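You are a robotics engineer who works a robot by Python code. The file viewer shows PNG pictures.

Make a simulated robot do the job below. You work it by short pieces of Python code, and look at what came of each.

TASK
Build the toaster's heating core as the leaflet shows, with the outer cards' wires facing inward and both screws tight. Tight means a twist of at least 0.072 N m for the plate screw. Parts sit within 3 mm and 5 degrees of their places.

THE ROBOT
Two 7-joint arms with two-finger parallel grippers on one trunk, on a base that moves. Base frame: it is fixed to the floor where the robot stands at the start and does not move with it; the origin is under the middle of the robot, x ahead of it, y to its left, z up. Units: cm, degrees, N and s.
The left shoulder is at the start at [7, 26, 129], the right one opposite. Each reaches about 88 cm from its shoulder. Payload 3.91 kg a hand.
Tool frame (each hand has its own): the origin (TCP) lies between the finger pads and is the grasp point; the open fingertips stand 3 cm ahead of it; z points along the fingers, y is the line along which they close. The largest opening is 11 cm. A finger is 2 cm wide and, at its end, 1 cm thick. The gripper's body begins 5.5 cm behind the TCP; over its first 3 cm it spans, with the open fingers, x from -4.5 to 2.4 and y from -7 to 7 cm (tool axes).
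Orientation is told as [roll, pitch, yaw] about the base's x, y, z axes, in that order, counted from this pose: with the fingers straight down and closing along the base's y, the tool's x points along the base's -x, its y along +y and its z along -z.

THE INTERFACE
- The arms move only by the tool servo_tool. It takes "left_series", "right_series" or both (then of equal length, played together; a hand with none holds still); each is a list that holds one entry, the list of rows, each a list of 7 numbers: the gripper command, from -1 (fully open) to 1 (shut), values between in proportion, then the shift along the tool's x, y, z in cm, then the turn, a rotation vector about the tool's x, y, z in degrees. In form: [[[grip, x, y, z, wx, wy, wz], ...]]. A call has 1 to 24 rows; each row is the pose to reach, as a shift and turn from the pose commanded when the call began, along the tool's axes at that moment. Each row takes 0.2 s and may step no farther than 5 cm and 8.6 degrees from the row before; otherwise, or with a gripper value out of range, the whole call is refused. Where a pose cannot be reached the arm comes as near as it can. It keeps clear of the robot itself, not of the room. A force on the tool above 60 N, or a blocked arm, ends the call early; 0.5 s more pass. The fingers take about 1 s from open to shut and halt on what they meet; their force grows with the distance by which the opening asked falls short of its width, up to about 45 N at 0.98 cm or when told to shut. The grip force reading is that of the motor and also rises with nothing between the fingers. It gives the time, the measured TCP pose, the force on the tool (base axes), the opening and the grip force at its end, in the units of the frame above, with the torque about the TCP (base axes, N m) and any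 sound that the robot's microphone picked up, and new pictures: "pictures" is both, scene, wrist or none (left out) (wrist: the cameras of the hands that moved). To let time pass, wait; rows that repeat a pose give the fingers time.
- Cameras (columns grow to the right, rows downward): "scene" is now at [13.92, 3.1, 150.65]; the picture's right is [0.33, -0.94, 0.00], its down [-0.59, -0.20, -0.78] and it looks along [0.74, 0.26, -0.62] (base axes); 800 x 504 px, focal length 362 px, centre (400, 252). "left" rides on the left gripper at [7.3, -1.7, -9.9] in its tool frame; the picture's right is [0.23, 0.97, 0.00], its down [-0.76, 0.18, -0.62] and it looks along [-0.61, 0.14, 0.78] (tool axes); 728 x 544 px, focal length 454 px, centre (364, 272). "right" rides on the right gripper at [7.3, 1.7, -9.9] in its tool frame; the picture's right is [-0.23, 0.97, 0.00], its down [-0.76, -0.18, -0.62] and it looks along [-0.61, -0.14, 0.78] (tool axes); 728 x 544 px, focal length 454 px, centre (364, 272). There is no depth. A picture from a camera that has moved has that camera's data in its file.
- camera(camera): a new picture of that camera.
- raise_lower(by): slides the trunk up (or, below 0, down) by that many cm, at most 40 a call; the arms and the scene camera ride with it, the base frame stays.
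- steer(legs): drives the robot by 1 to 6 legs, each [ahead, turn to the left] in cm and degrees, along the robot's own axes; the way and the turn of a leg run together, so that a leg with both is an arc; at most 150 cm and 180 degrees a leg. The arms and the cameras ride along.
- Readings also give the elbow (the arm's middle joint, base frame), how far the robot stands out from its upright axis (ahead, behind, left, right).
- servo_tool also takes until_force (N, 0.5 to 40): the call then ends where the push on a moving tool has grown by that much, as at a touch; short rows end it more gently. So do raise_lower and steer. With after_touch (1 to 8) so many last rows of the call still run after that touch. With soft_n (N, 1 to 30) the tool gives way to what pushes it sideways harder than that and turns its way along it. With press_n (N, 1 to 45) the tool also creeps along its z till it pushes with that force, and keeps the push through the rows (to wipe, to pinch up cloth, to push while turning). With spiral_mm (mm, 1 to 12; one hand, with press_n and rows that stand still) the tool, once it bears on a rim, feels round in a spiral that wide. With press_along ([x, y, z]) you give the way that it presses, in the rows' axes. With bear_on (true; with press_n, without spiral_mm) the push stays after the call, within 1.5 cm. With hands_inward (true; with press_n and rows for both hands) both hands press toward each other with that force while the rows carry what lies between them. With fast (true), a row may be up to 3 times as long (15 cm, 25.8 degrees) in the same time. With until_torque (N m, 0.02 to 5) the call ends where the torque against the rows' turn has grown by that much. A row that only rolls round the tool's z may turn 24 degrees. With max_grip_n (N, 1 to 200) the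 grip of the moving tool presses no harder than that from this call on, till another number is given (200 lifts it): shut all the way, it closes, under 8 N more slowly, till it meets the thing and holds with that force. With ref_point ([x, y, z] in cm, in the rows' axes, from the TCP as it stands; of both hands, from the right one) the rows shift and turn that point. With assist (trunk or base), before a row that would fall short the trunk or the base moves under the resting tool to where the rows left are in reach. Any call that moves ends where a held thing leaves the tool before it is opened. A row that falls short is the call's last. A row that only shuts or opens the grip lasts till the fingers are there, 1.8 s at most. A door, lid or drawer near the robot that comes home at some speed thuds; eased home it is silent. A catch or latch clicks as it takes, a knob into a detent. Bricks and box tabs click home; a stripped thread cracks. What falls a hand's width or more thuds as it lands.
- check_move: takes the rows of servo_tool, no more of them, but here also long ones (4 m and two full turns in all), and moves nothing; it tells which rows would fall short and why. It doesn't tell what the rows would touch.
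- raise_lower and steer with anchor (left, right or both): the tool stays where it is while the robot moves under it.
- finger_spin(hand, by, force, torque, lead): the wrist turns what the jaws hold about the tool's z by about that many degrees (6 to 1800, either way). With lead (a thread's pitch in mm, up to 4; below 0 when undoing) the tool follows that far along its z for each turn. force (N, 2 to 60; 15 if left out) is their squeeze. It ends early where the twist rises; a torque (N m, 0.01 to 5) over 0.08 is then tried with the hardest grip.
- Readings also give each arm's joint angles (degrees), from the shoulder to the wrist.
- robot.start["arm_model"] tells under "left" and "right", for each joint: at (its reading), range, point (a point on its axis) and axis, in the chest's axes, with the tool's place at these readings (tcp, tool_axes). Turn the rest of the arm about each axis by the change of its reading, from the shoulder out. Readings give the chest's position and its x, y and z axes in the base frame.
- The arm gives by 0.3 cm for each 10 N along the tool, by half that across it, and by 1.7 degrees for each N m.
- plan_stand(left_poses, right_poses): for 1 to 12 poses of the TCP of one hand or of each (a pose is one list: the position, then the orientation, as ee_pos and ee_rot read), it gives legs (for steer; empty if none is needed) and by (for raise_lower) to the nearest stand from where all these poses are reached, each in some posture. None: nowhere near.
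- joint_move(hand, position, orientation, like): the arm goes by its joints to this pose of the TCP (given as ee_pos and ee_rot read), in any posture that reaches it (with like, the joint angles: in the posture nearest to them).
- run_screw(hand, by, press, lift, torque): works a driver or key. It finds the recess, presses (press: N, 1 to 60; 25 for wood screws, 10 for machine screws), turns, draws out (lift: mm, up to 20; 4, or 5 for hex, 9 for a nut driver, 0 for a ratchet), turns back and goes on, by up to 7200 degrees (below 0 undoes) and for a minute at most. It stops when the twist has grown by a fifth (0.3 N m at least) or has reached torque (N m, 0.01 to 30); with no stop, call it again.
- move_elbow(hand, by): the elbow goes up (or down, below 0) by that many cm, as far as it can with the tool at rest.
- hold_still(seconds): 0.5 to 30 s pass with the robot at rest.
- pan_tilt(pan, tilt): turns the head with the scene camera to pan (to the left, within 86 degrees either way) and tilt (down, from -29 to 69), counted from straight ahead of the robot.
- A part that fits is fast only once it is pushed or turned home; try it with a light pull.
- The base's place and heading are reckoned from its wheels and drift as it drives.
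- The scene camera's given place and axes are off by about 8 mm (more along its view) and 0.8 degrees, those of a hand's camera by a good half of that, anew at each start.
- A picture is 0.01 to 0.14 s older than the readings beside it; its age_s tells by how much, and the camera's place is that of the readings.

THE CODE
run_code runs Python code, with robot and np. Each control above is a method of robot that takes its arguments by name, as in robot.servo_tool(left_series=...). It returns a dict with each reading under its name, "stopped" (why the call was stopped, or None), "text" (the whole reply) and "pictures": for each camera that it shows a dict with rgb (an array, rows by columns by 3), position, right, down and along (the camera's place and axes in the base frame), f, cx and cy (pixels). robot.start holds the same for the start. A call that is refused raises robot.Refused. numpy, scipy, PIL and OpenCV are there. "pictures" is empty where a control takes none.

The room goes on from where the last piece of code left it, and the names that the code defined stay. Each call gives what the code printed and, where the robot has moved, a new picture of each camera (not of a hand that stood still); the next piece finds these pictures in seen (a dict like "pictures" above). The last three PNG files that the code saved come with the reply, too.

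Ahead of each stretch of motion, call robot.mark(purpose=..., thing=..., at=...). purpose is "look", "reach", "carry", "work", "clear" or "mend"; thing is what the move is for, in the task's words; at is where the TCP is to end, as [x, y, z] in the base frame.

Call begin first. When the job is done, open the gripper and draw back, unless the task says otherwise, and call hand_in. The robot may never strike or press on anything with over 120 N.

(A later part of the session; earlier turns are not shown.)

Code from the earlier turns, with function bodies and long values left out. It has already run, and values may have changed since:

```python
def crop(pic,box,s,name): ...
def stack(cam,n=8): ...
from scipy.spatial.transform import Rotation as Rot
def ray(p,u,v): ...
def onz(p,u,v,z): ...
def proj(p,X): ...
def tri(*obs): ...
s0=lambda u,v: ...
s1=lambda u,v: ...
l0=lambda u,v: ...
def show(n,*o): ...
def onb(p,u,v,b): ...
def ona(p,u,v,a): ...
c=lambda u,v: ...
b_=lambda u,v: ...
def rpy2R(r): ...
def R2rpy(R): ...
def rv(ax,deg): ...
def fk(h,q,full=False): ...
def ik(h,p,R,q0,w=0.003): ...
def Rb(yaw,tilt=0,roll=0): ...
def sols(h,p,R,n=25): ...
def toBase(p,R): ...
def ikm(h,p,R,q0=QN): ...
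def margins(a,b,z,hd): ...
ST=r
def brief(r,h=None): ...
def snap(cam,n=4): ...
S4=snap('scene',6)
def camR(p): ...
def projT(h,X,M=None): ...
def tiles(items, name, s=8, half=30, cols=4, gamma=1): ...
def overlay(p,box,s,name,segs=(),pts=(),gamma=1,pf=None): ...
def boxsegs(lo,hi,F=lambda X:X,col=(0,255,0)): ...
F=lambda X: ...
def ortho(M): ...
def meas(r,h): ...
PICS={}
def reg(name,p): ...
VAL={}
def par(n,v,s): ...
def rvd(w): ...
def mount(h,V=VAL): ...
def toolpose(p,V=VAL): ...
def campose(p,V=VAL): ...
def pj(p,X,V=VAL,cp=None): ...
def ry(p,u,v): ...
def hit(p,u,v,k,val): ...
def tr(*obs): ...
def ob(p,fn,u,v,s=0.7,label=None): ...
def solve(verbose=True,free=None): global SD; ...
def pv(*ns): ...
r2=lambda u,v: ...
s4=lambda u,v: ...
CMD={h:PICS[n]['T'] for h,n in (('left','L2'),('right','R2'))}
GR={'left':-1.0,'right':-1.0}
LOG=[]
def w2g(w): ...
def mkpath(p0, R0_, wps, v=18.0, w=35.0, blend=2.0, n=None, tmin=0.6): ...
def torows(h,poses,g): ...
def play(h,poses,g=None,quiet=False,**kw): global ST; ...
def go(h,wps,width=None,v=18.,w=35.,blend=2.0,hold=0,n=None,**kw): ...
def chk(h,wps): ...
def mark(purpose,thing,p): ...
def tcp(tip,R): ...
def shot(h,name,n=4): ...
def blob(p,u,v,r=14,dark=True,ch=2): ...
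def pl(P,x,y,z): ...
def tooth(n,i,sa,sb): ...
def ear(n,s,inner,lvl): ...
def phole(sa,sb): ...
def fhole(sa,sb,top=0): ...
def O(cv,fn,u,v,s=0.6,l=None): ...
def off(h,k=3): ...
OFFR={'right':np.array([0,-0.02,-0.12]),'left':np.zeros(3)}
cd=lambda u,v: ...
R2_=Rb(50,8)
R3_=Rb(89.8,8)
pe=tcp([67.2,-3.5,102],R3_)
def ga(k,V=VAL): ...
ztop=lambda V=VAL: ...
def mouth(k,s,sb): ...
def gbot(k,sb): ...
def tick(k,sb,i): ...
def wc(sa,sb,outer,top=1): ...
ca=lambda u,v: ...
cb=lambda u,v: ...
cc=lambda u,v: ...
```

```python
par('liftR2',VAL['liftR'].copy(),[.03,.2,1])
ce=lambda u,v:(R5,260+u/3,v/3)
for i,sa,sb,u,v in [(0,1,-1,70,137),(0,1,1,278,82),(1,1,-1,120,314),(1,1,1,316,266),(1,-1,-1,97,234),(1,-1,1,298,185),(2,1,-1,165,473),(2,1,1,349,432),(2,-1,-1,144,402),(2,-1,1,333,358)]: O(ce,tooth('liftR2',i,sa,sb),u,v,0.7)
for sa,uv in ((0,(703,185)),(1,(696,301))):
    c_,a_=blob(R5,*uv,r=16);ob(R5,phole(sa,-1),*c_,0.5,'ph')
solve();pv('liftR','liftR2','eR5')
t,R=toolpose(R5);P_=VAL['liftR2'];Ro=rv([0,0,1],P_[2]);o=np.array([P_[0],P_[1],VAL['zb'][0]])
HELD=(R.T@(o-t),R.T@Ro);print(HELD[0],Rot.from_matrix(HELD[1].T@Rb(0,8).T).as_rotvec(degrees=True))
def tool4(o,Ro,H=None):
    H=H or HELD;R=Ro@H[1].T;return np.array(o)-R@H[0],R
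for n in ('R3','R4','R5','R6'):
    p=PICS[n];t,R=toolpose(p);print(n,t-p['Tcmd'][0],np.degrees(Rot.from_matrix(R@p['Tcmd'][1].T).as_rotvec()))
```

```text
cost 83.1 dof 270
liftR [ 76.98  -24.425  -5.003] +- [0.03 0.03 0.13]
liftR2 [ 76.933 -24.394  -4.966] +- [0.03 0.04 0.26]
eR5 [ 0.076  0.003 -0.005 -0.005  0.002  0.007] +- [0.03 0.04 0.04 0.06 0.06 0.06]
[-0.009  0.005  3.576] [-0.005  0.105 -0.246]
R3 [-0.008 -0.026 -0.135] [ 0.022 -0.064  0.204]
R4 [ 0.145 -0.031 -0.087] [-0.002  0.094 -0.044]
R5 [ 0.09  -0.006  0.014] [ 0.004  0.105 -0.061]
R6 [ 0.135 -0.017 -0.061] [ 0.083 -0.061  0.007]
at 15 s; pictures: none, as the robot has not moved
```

```python
OFFR['right']=np.array([0.12,-0.02,-0.06])
def slot(k,z,db=0,da=0): return pl(VAL['frame'],ga(k)+da,db,z)
Ro=rv([0,0,1],90+VAL['frame'][2])
pe,Re=tool4(slot(2,ztop()+0.7),Ro);pe=pe-OFFR['right']
mark('carry','right lift',pe)
go('right',[(pe+[0,-1.5,1.2],Re),(pe,Re)],v=10,blend=2,hold=1)
shot('right','R7');shot('scene','S5',8)
def framesegs():
    s=[]
    for sb in (1,-1):
        for k in range(-4,5):
            s+=[(tick(k,sb,0)(VAL),tick(k,sb,1)(VAL)),(gbot(k,sb)(VAL),mouth(k,0,sb)(VAL),(255,255,0))]
        cs=[wc(1,sb,1)(VAL),wc(-1,sb,1)(VAL),wc(-1,sb,0)(VAL),wc(1,sb,0)(VAL)];s+=[(cs[i],cs[(i+1)%4]) for i in range(4)]
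    return s
overlay(R7,(200,0,620,400),3.2,'a.png',framesegs(),pf=lambda X:pj(R7,X))
crop(S5,(320,160,490,310),8,'b.png')
```

```text
right board pos [ 66.946   4.483 101.24 ] rpy [-0.1  8.  89.8] F [-1.272  0.284 -1.2  ] T [ 0.    0.   -0.02] w 0.13 gf 44.9 q [117.8, -7.0, -117.0, 91.0, -67.6, 29.2, 103.0]
 t 17.2 stopped None chest [17.92, 4.05, 120.01] [0.0, 0.0003, 1.0] []
  meas-cmd [ 0.154 -0.089 -0.094] [ 0.104 -0.094  0.356]
   ["right joints allow a turn about the tool's z of: [70.0, -180.0]"]
R7 cam-cmd [-0.016  0.022 -0.057] [0.082 0.049 0.192] tcp-cmd [ 0.154 -0.089 -0.094]
at 17 s; pictures: scene, right, a.png, b.png
```

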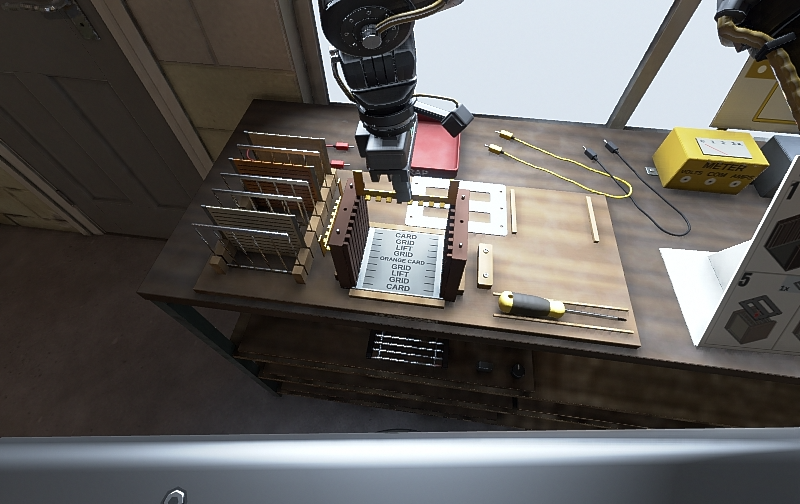

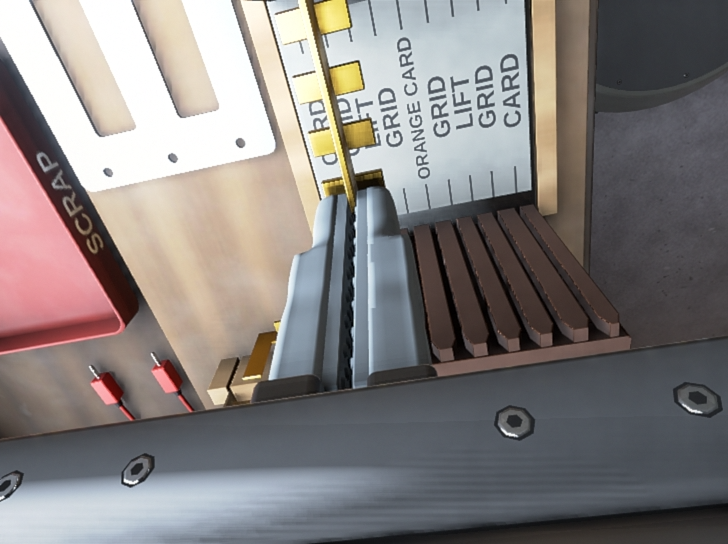

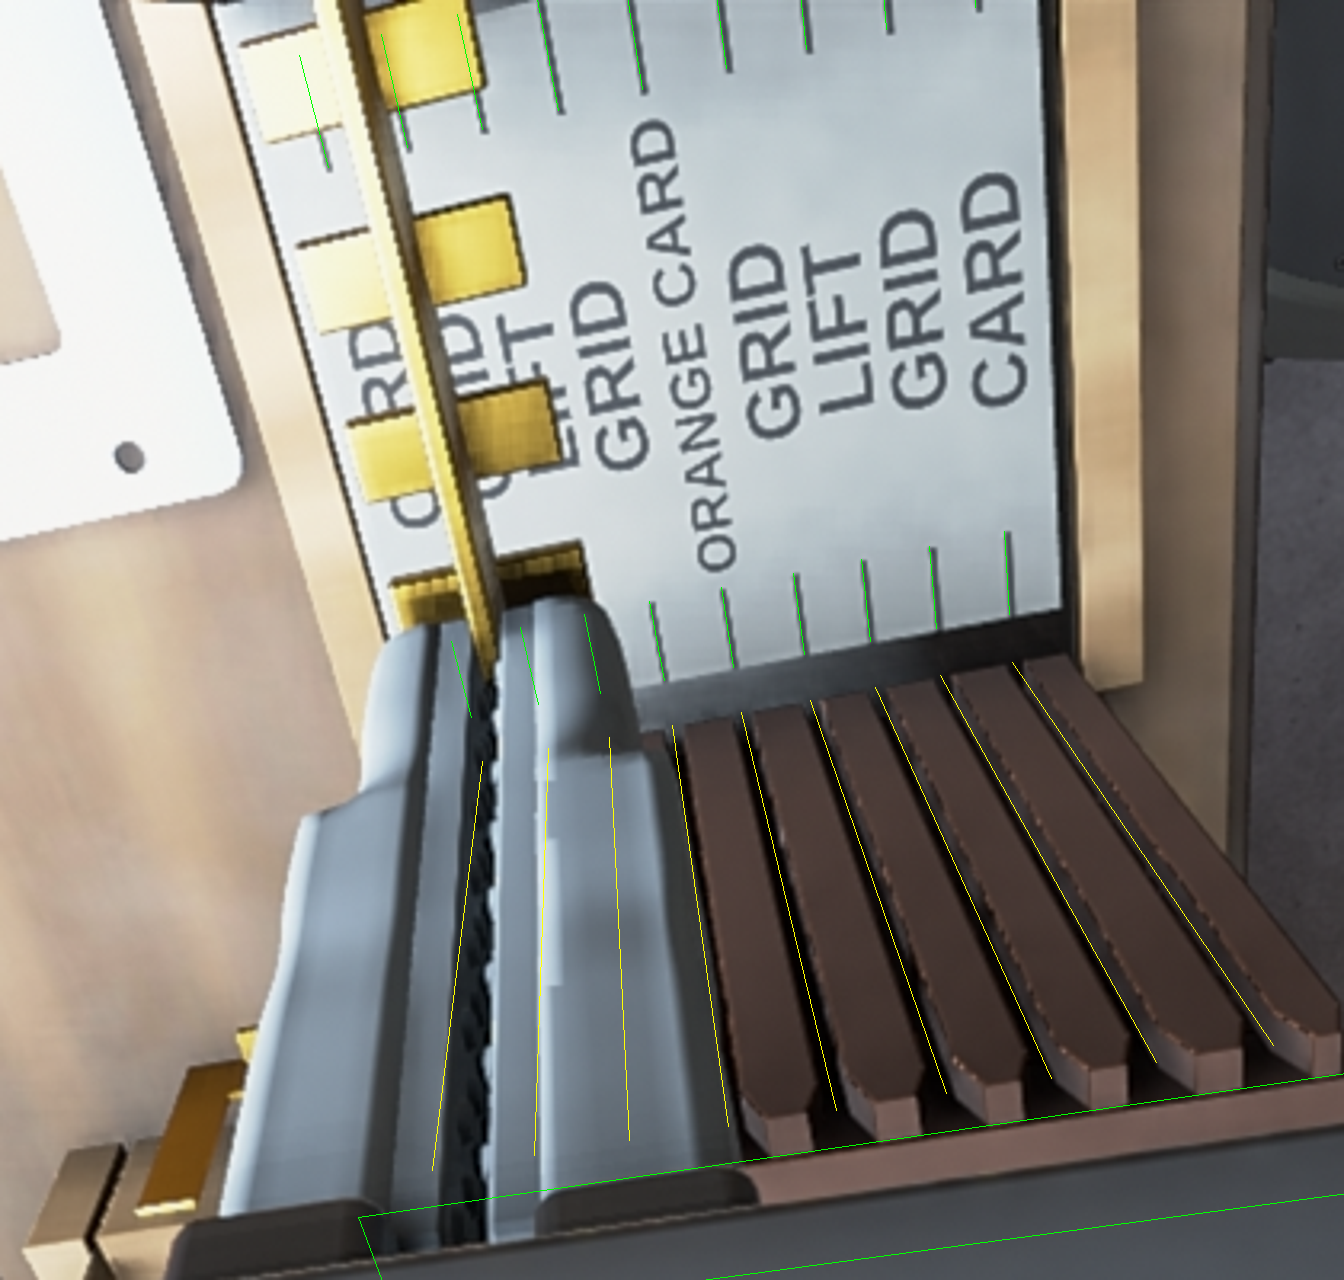

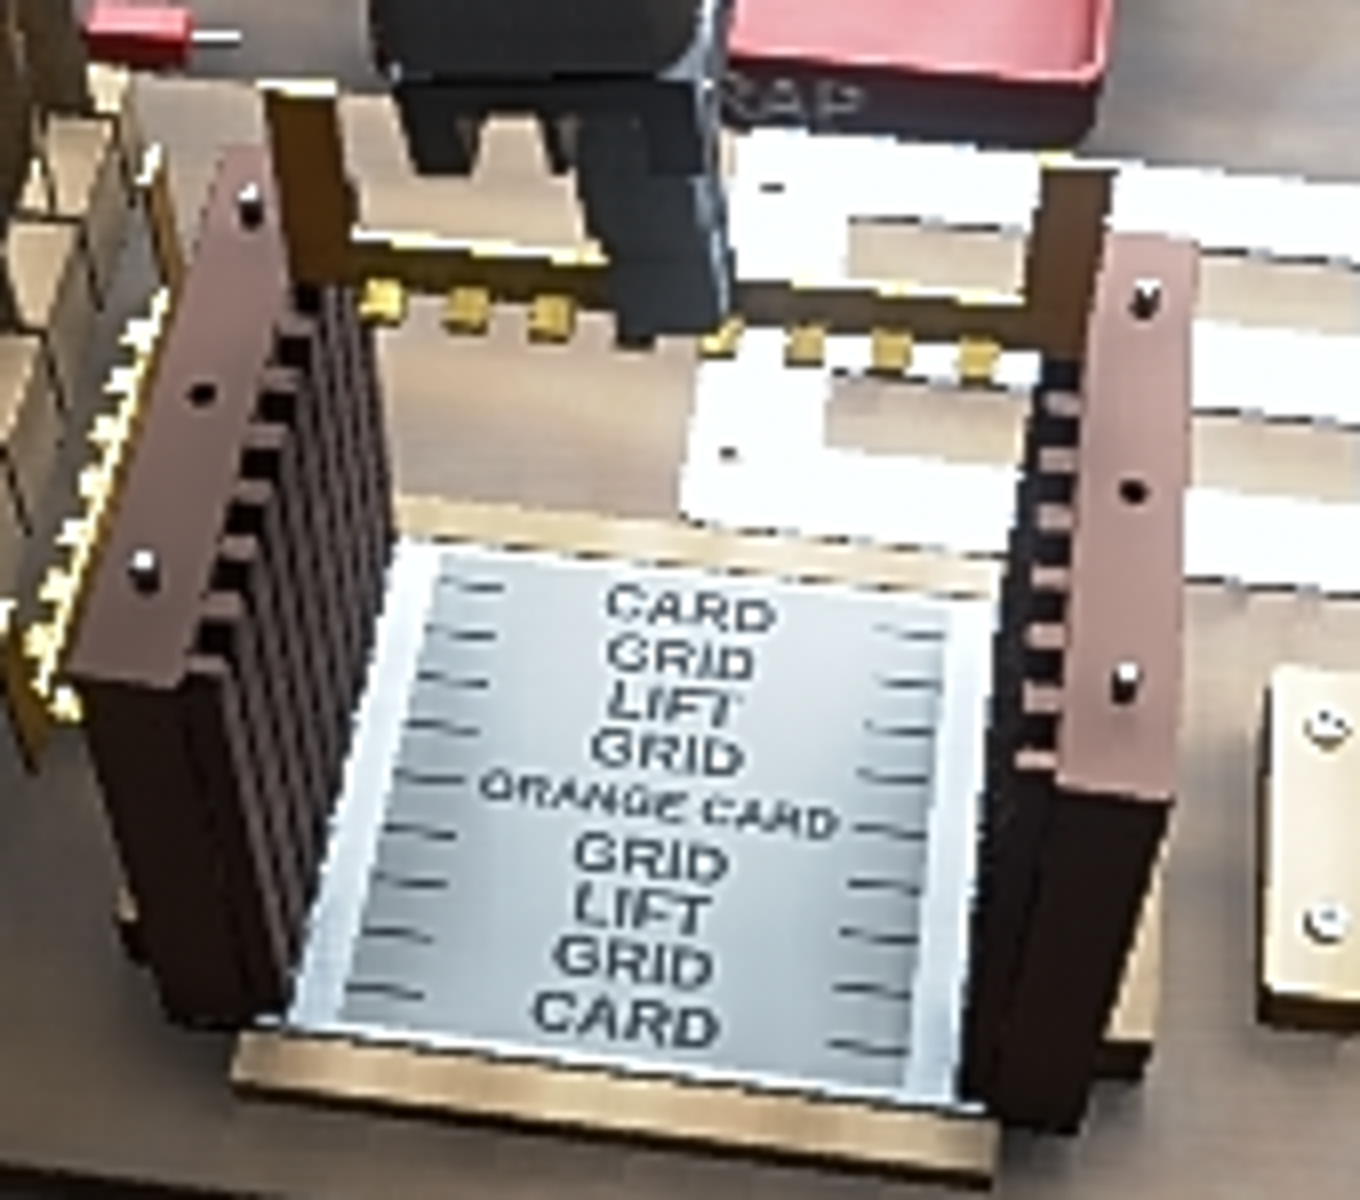

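```python
cf=lambda u,v:(R7,200+u/3.2,v/3.2)
for k,sb,i,u,v in [(4,-1,0,329,171),(3,-1,0,409,151),(2,-1,0,485,133),(1,-1,0,561,114),(0,-1,0,645,93),(-1,-1,0,730,72),(-2,-1,0,809,53),(-3,-1,0,890,33),(-4,-1,0,980,11),(1,1,0,653,602),(0,1,0,724,589),(-1,1,0,797,574),(-2,1,0,864,561),(-3,1,0,933,548),(-4,1,0,1008,532),(1,1,1,666,682),(0,1,1,735,668),(-1,1,1,806,656),(-2,1,1,871,643),(-3,1,1,938,630),(-4,1,1,1012,617)]: O(cf,tick(k,sb,i),u,v,0.5)
for k,s,u,v in [(1,-1,767,1119),(0,1,807,1113),(0,-1,876,1101),(-1,1,917,1094),(-1,-1,987,1085),(-2,1,1021,1079),(-2,-1,1090,1069),(-3,1,1126,1064),(-3,-1,1196,1053),(-4,1,1240,1047),(-4,-1,1313,1037)]: O(cf,mouth(k,s,1),u,v,0.6)
for sa,uv in ((1,(108,173)),(0,(173,158)),(-1,(240,143))):
    c_,a_=blob(R7,*uv,r=9,ch=0);ob(R7,phole(sa,1),*c_,0.4,'ph')
solve();pv('dright','zb','gv','fd','frame','fH','eR7','lift');print(ztop())
def infr(X): 
    P=VAL['frame'];return rv([0,0,1],-P[2])@(np.array(X)-[P[0],P[1],ztop()])
def held(p,X,H=None):
    H=H or HELD;t,R=toolpose(p) if isinstance(p,dict) else p;return t+R@(H[0]+H[1]@np.array(X,float))
t,R=toolpose(R5);P_=VAL['liftR2'];HELD=(R.T@(np.array([P_[0],P_[1],VAL['zb'][0]])-t),R.T@rv([0,0,1],P_[2]))
Lh=VAL['lift'][0]
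for s in (1,-1): print(infr(held(R7,[s*Lh,0,0])))
print(toolpose(R7)[0]-CMD['right'][0])
segs=boxsegs([-Lh,0,0],[-Lh+1.35,0,4.83],lambda X:held(R7,X),(255,0,0))+boxsegs([Lh-1.35,0,0],[Lh,0,4.83],lambda X:held(R7,X),(255,0,0))
overlay(S5,(320,160,490,310),8,'b.png',framesegs()+segs,pf=lambda X:pj(S4,X))
```

```text
cost 100.5 dof 340
dright [ 0.011 -0.349  0.151  0.443  0.494 -0.374] +- [0.02 0.04 0.07 0.07 0.07 0.08]
zb [83.76] +- [0.11]
gv [1.412 2.719 4.019 5.427] +- [0.01 0.01 0.01 0.02]
fd [7.691 7.071 9.757 6.628 0.079 0.76  0.434] +- [0.04 0.02 0.03 0.04 0.07 0.09 0.01]
frame [64.151  4.094 -0.247] +- [0.04 0.06 0.11]
fH [13.249  0.6  ] +- [0.1  0.07]
eR7 [ 0.033 -0.015  0.006 -0.006  0.055 -0.004] +- [0.04 0.04 0.04 0.06 0.05 0.05]
lift [7.595 1.348 4.807 1.218 1.605 0.981 0.741 0.137] +- [0.03 0.04 0.07 0.1  0.01 0.01 0.01 0.06]
97.00896156749843
[2.7   7.547 0.727]
[ 2.771 -7.643  0.703]
[ 0.102 -0.048 -0.07 ]
at 17 s; pictures: b.png
```

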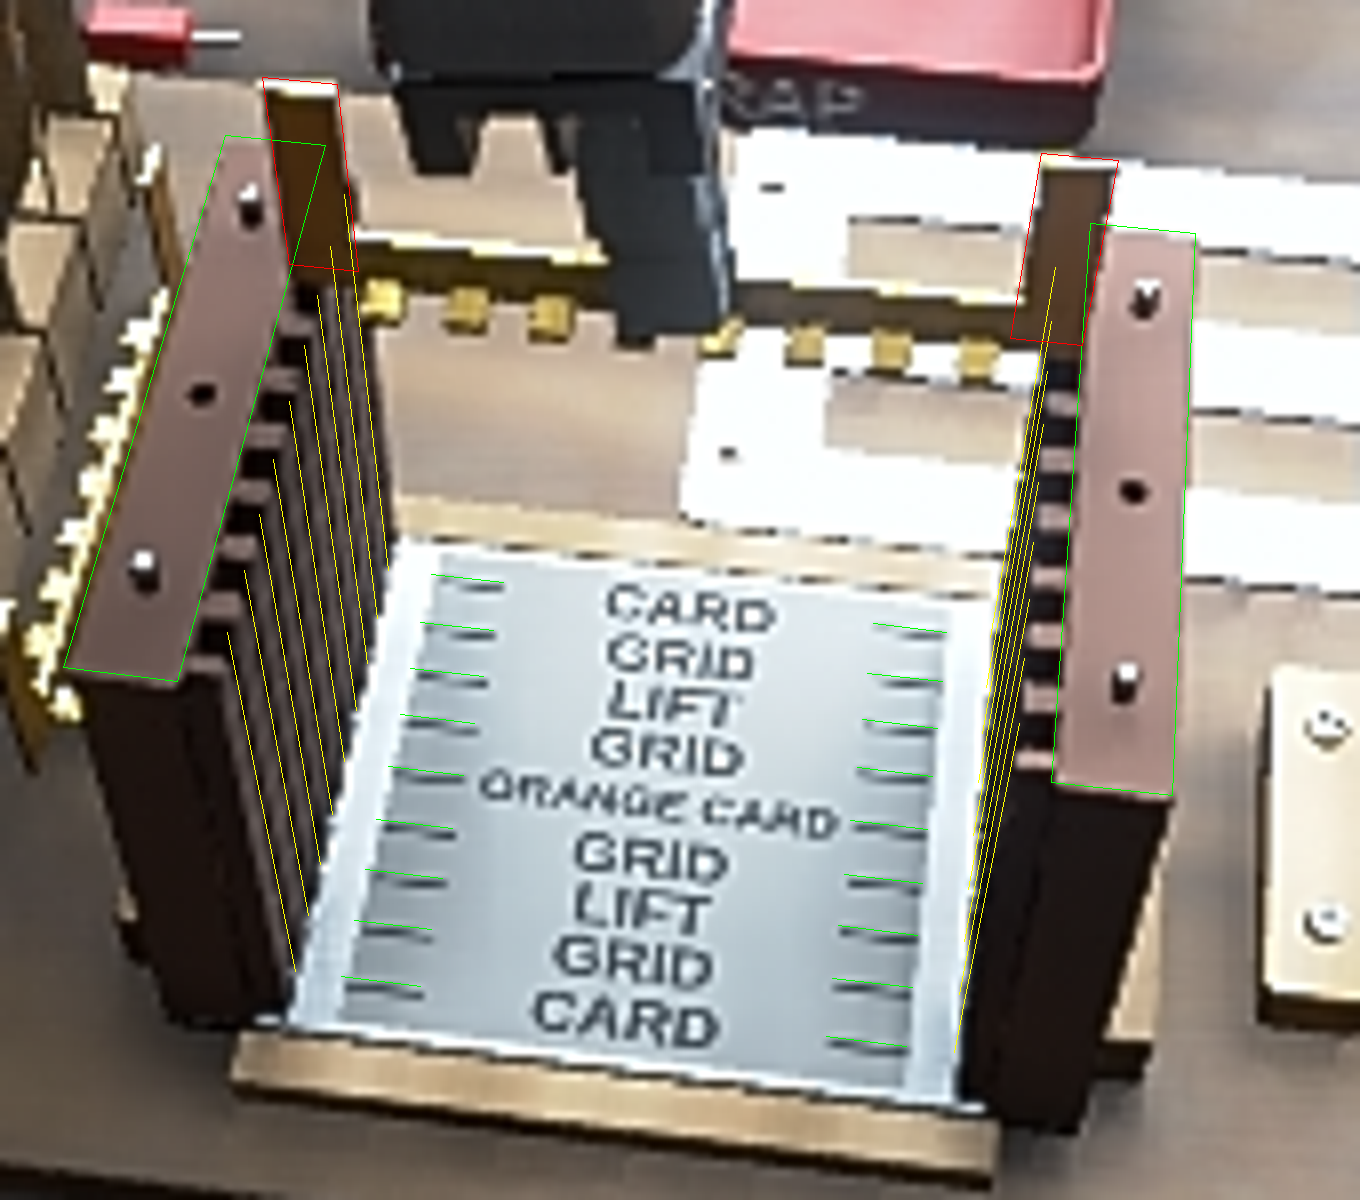

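```python
p,R=CMD['right'];p=p+[-0.02,0.05,0]
zfl=VAL['zb'][0]+VAL['fd'][5]
drop=ztop()+0.715-zfl
mark('carry','right lift',p-[0,0,drop])
def line(p0,p1,R,step): 
    n=max(1,int(np.ceil(np.linalg.norm(p1-p0)/step)));return [(p0+(p1-p0)*(i+1)/n,R) for i in range(n)]
poses=[(p-[0,0,0.15],R)]+line(p-[0,0,0.15],p-[0,0,1.6],R,0.25)+line(p-[0,0,1.6],p-[0,0,drop-0.6],R,0.9)+line(p-[0,0,drop-0.6],p-[0,0,drop+0.1],R,0.2)
print(len(poses),drop)
r=play('right',poses,until_force=3)
shot('right','R8');print(infr(held(R8,[0,0,0])),zfl-ztop())
```

```text
24 13.204097177517895
right board pos [66.881  4.544 88.24 ] rpy [ 0.   8.  89.4] F [-1.044  0.005  0.5  ] T [-0.012 -0.007 -0.01 ] w 0.13 gf 45.0 q [103.7, -10.0, -124.2, 86.9, -62.2, 17.5, 104.0]
 t 24.3 stopped stopped in row 24 (right hand): the force on the tool changed by as much as was asked; the commanded pose now lies on the row's line, as far along as the tool got chest [17.97, 3.97, 119.97] [0.0, 0.0001, 1.0] []
  meas-cmd [ 0.109 -0.077  0.21 ] [ 0.105  0.005 -0.058]
   ["right joints allow a turn about the tool's z of: [70.0, -290.0]", "stopped in row 24 (right hand): the force on the tool changed by as much as was asked; the commanded pose now lies on the row's line, as far along as the tool got"]
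R8 cam-cmd [-0.052 -0.069 -0.089] [-0.184  0.029  0.034] tcp-cmd [0. 0. 0.]
[  2.694  -0.067 -12.353] -12.489097177517891
at 24 s; pictures: scene, right
```

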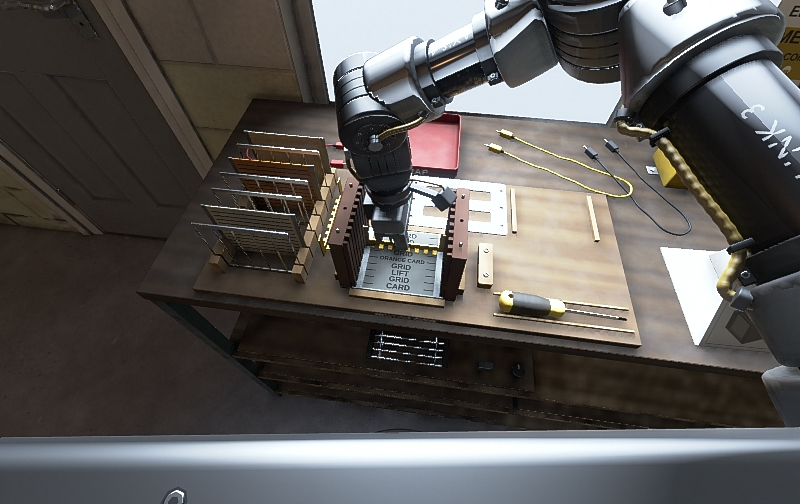

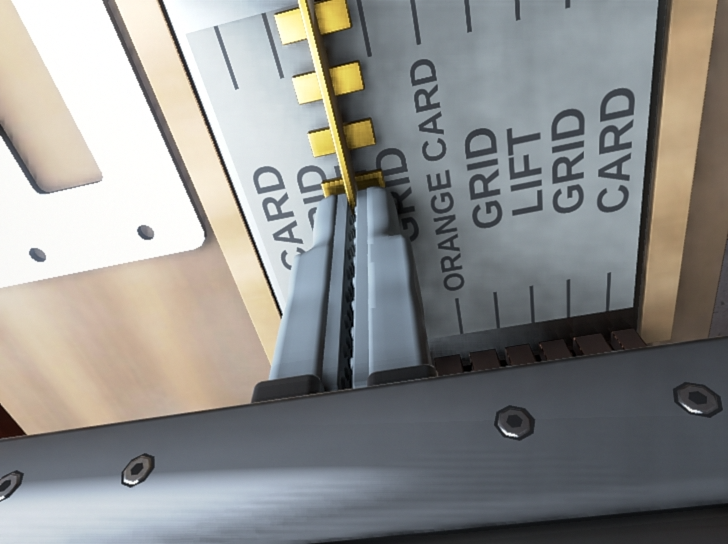

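```python
import re
def play(h,poses,g=None,quiet=False,**kw):
    global ST
    if g is None: g=GR[h]
    gs=list(g) if isinstance(g,(list,np.ndarray)) else [g]*len(poses)
    for i in range(0,len(poses),24):
        ch=poses[i:i+24];c0=CMD[h];r=robot.servo_tool(**{h+'_series':[torows(h,ch,gs[i:i+24])]},**kw);ST=r;GR[h]=gs[i:i+24][-1]
        m=meas(r,h);mm=re.search(r'row (\d+)',r['stopped'] or '')
        if r['stopped'] and mm and "on the row's line" in r['stopped']:
            k=int(mm.group(1))-1;a=ch[k-1] if k else c0;b=ch[k];d=b[0]-a[0];GR[h]=gs[i+k]
            s=((m[0]-OFFR[h]-a[0])@d)/max(d@d,1e-9);CMD[h]=(a[0]+s*d,b[1])
        elif r['stopped'] or any(k in kw for k in('press_n','soft_n')): CMD[h]=(m[0]-OFFR[h],m[1])
        else: CMD[h]=ch[-1];LOG.append((h,CMD[h],m,r[h+'_joint angles'],r['chest position']))
        if r['stopped']: break
    if not quiet:
        brief(r,h);print('  meas-goal',m[0]-poses[-1][0],np.degrees(Rot.from_matrix(m[1]@poses[-1][1].T).as_rotvec()))
        extra=[l for l in r['text'].split('\n') if not l.startswith(('left_','right_','time_s','trunk','robot x','stands','chest','head','stopped'))]
        if extra: print('  ',extra)
    return r
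CMD['right']=(np.array([p[0],p[1],88.27]),R)
p,R=CMD['right']
Rw=Rb(90,0);pw=np.array([68,-19,110.])
mark('clear','right lift',pw)
path=mkpath(p,R,[(p+[0,0,17.5],R),(pw,Rw)],v=16,blend=3)
poses=[(p,R)]*3+path
r=play('right',poses,g=[w2g(1.6)]*(3+8)+[w2g(5.0)]*(len(path)-8))
shot('right','R9');shot('scene','S6',6)
crop(R8,(400,0,660,380),3.4,'a.png')
```

```text
right board pos [ 68.231 -19.156 110.06 ] rpy [-0.1  0.  90. ] F [-0.08  -0.603  0.3  ] T [-0.007  0.012 -0.03 ] w 5.0 gf 0.1 q [132.1, 32.7, -119.3, 115.9, -70.7, 29.1, 87.2]
 t 28.9 stopped None chest [17.97, 3.97, 119.97] [0.0001, 0.0002, 1.0] []
  meas-goal [ 0.231 -0.156  0.06 ] [-0.  -0.1  0. ]
   ["right joints allow a turn about the tool's z of: [80.0, -260.0]"]
R9 cam-cmd [ 0.307 -0.192  0.022] [-0.059  0.002  0.003] tcp-cmd [ 0.231 -0.156  0.06 ]
at 29 s; pictures: scene, right, a.png
```

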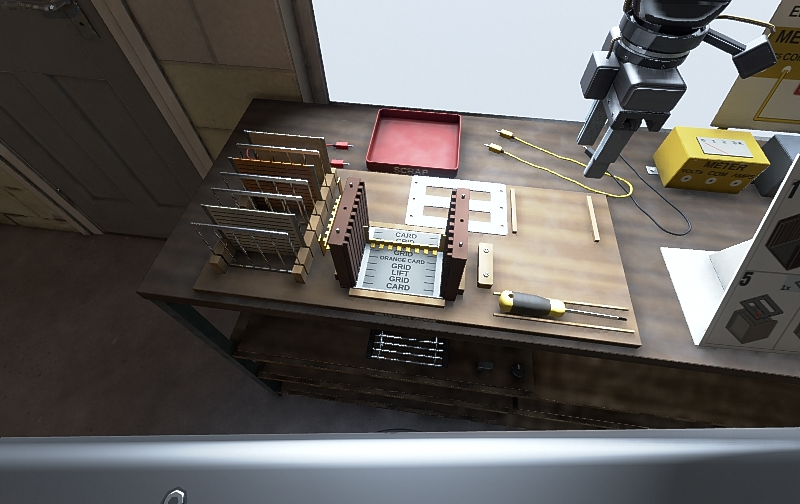

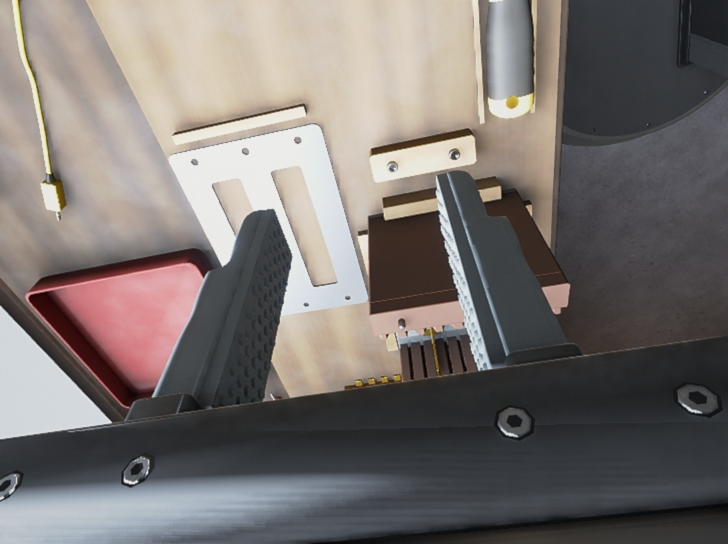

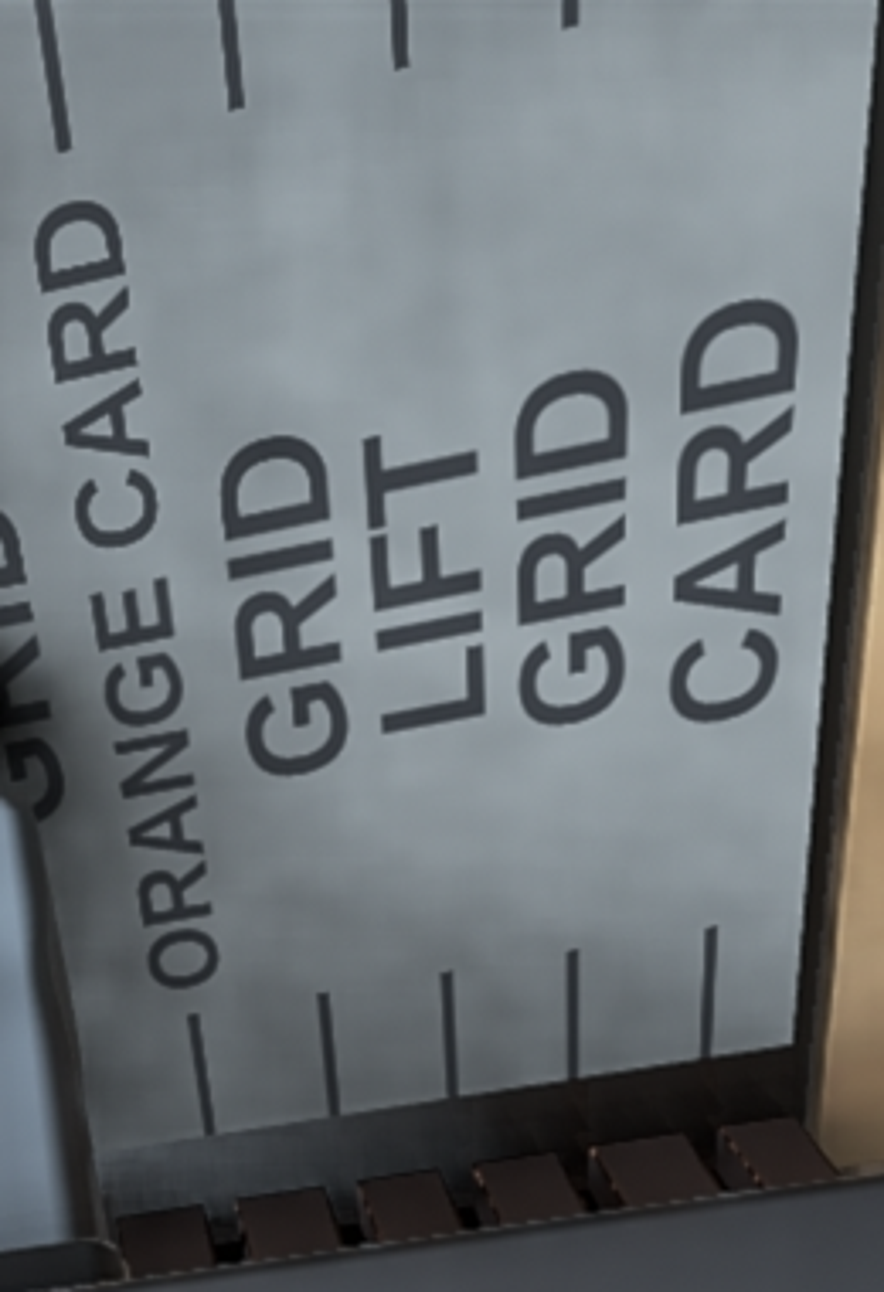

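```python
cg=lambda u,v:(R8,400+u/3.4,v/3.4)
for k,sb,i,u,v in [(0,-1,0,64,152),(-1,-1,0,237,110),(-2,-1,0,402,69),(-3,-1,0,571,28),(0,1,0,193,1014),(-1,1,0,323,993),(-2,1,0,447,971),(-3,1,0,573,950),(-4,1,0,711,927),(0,1,1,210,1135),(-1,1,1,335,1115),(-2,1,1,452,1097),(-3,1,1,573,1079),(-4,1,1,707,1058)]: O(cg,tick(k,sb,i),u,v,0.5)
for sa,uv in ((0,(37,255)),(-1,(146,232))):
    c_,a_=blob(R8,*uv,r=14,ch=0);ob(R8,phole(sa,1),*c_,0.5,'ph')
for sa,sb,uv in ((1,-1,(194,161)),(0,-1,(245,151)),(-1,-1,(297,140)),(0,1,(306,304)),(-1,1,(348,297))):
    c_,a_=blob(R9,*uv,r=6,ch=2);ob(R9,phole(sa,sb),*c_,0.4,'ph')
solve();pv('dright','zb','fd','frame','fH','eR8','eR9');print(ztop(),infr(held(R8,[0,0,0])),VAL['zb'][0]+VAL['fd'][5]-ztop())
crop(S6,(170,115,380,305),7,'a.png')
crop(R7,(190,300,300,420),8,'b.png')
crop(R9,(330,280,490,400),8,'c.png')
```

```text
cost 114.1 dof 382
dright [ 0.015 -0.336  0.153  0.481  0.483 -0.387] +- [0.02 0.04 0.07 0.06 0.07 0.07]
zb [83.773] +- [0.1]
fd [7.674 7.058 9.74  6.624 0.072 0.767 0.433] +- [0.03 0.02 0.03 0.03 0.06 0.08 0.01]
frame [64.16   4.047 -0.257] +- [0.03 0.05 0.09]
fH [13.238  0.599] +- [0.09 0.07]
eR8 [ 0.01   0.093  0.05   0.014 -0.014  0.016] +- [0.03 0.04 0.04 0.06 0.05 0.04]
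eR9 [-0.054 -0.032 -0.017 -0.013  0.027  0.013] +- [0.04 0.04 0.05 0.05 0.06 0.05]
97.01133059208958 [  2.697   0.073 -12.305] -12.47098594319877
at 29 s; pictures: a.png, b.png, c.png
```

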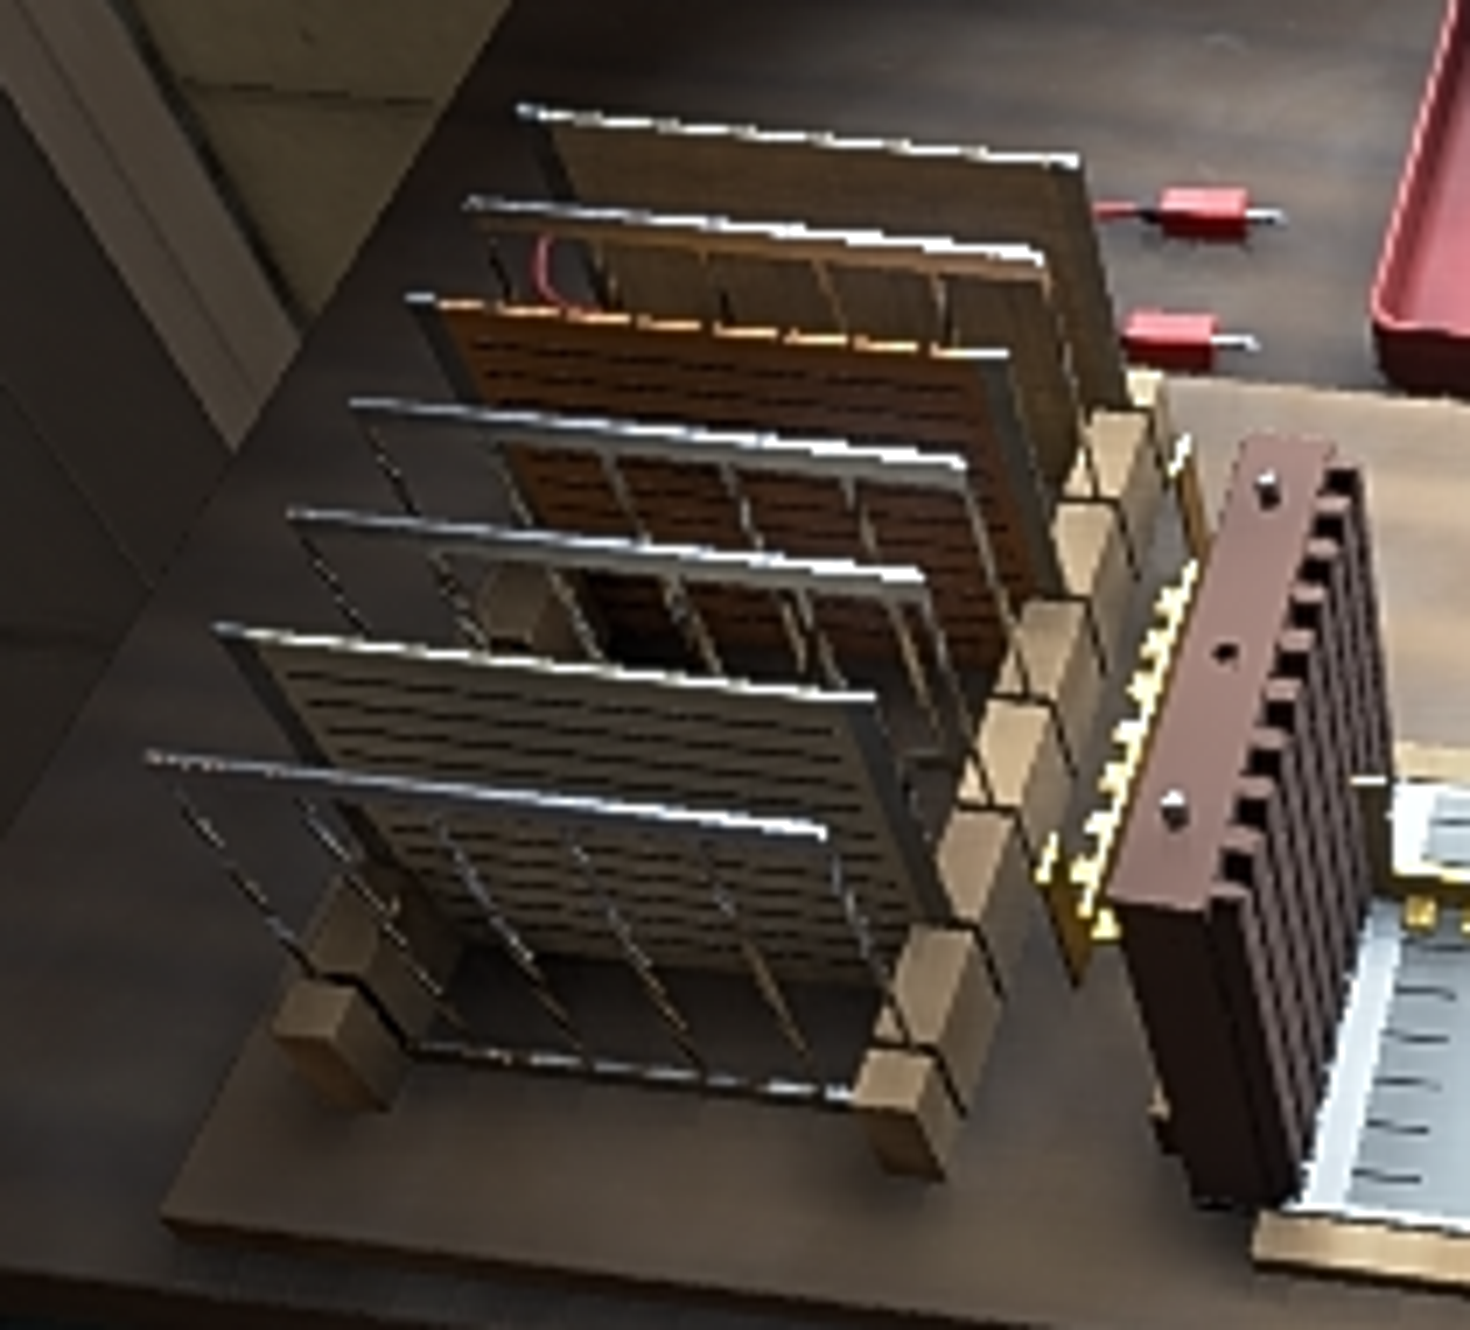

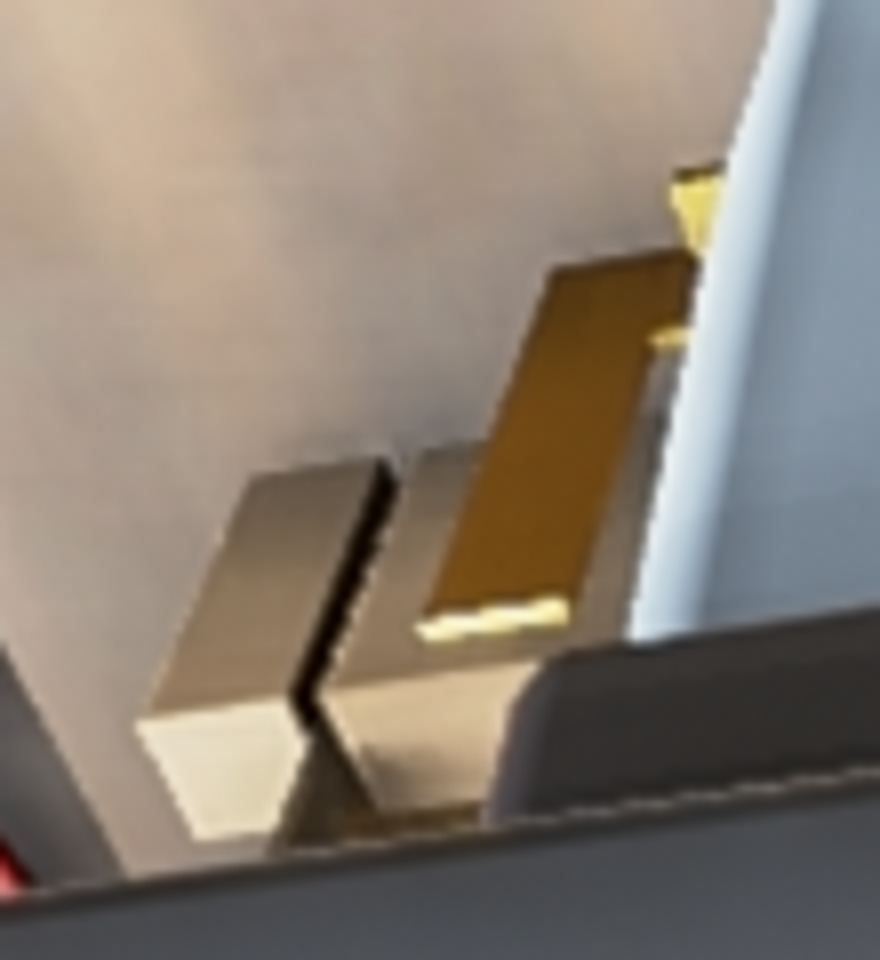

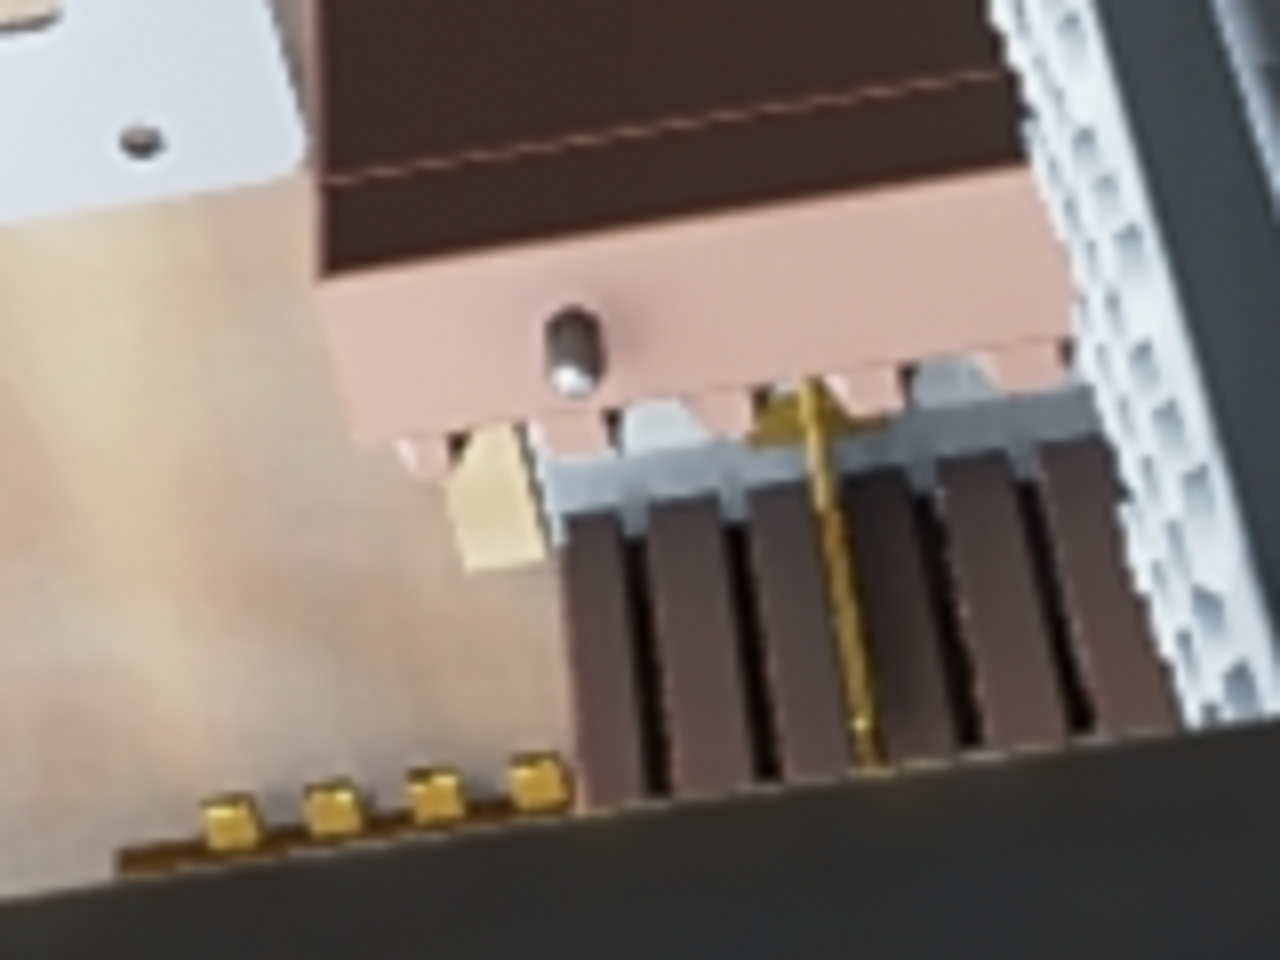

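```python
par('liftL',[70.5,18.3,0],[2,2,5])
c6=lambda u,v:(S6,170+u/7,115+v/7);c7=lambda u,v:(R7,190+u/8,300+v/8);c9=lambda u,v:(R9,330+u/8,280+v/8)
def earS(n,s,inner,lvl,db): return lambda V:ear(n,s,inner,lvl)(V)+np.array([0,db,0])
O(c7,earS('liftL',1,0,'bot',-.09),551,267,0.7);O(c7,ear('liftL',1,0,'top'),420,630,0.7);O(c7,ear('liftL',1,1,'top'),570,611,0.7);O(c7,earS('liftL',1,1,'web',-.09),650,336,1);O(c7,tooth('liftL',7,1,-1),669,186,0.7)
O(c9,earS('liftL',1,0,'bot',-.09),115,850,0.7)
for i,u,v in ((7,200,806),(6,305,793),(5,408,780),(4,508,767)): O(c9,tooth('liftL',i,1,-1),u,v,0.7)
O(c6,ear('liftL',-1,0,'bot'),1078,992,0.6);O(c6,ear('liftL',-1,0,'top'),1042,880,0.7);O(c6,ear('liftL',1,0,'top'),1186,436,0.7);O(c6,ear('liftL',1,1,'top'),1176,474,0.7)
O(c6,fhole(0,1),1226,652,0.5);O(c6,wc(-1,1,1),1110,897,0.7);O(c6,wc(1,1,1),1245,434,0.7);O(c6,wc(-1,1,0),1208,907,0.7)
O(c9,wc(1,-1,1),316,281,0.7);O(c9,wc(1,-1,0),354,440,0.8)
for k,u,v in ((4,633,507),(3,732,493),(1,925,463),(0,1024,449)): O(c9,gbot(k,1),u,v,0.6)
par('card',[7.55,13.0],[.05,.6])
RK=['g1','c1','g2','g3','co','g4','c2']
tops={'g1':((146,755),(827,833)),'c1':((213,627),(875,698)),'g2':((289,511),(924,575)),'g3':((349,401),(966,463)),'co':((406,297),(1008,354)),'g4':((465,201),(1043,258)),'c2':((517,107),(1079,160))}
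def rtop(n,s,dz=0): return lambda V:pl(V[n],0,s*V['card'][0],V['zb'][0]+V['card'][1]+dz)
for i,n in enumerate(RK):
    par(n,[58.5+3.5*i,27.5,-0.25],[2,2,0.5])
    O(c6,rtop(n,1),*tops[n][0],0.6);O(c6,rtop(n,-1),*tops[n][1],0.6)
solve();pv('liftL','card',*RK,'zb','lift')
for n,a in dict(rackFR=c6(945,1180),rackFRl=c6(890,1174),rackBR=c7(250,474),slot=c7(400,456),boardBack=c7(120,875),boardBack2=(R7,100,195),boardFL=c6(162,1212)).items(): print(n,hit(*a,2,VAL['zb'][0]))
print('rack top',hit(*c7(135,722),1,19.6),'ear',ear('liftL',1,0,'top')(VAL),ear('liftL',1,1,'top')(VAL),ear('liftL',-1,0,'top')(VAL))
print('tray',hit(R7,135,305,2,82.6),hit(R7,124,328,1,14),'plate corner',hit(R7,273,152,2,84),hit(R7,88,192,2,84),'block',hit(*c9(465,570),2,84.8))
```

```text
cost 135.3 dof 458
liftL [71.223 18.203 -0.473] +- [0.06 0.08 0.39]
card [ 7.513 12.625] +- [0.04 0.29]
g1 [58.993 27.684 -0.324] +- [0.22 0.2  0.38]
c1 [62.618 27.792 -0.184] +- [0.24 0.2  0.39]
g2 [66.2   27.674 -0.204] +- [0.26 0.2  0.4 ]
g3 [69.73  27.716 -0.254] +- [0.28 0.2  0.41]
co [73.35  27.744 -0.146] +- [0.3  0.2  0.41]
g4 [76.852 27.721 -0.38 ] +- [0.33 0.2  0.42]
c2 [80.559 27.765 -0.332] +- [0.35 0.2  0.43]
zb [83.702] +- [0.1]
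lift [7.596 1.352 4.865 1.273 1.609 0.984 0.743 0.155] +- [0.03 0.03 0.05 0.07 0.01 0.   0.01 0.05]
rackFR [57.662 20.133 83.702]
rackFRl [57.647 21.528 83.702]
rackBR [82.689 19.917 83.702]
slot [81.089 19.995 83.702]
boardBack [86.286 25.072 83.702]
boardBack2 [85.309  4.917 83.702]
boardFL [54.272 38.902 83.702]
rack top [82.475 19.6   87.527] ear [78.819 18.141 88.567] [77.467 18.152 88.567] [63.627 18.266 88.567]
tray [88.036 14.124 82.6  ] [87.123 14.    85.979] plate corner [73.038  4.576 84.   ] [85.769  4.492 84.   ] block [72.104 11.651 84.8  ]
at 29 s; pictures: none, as the robot has not moved
```

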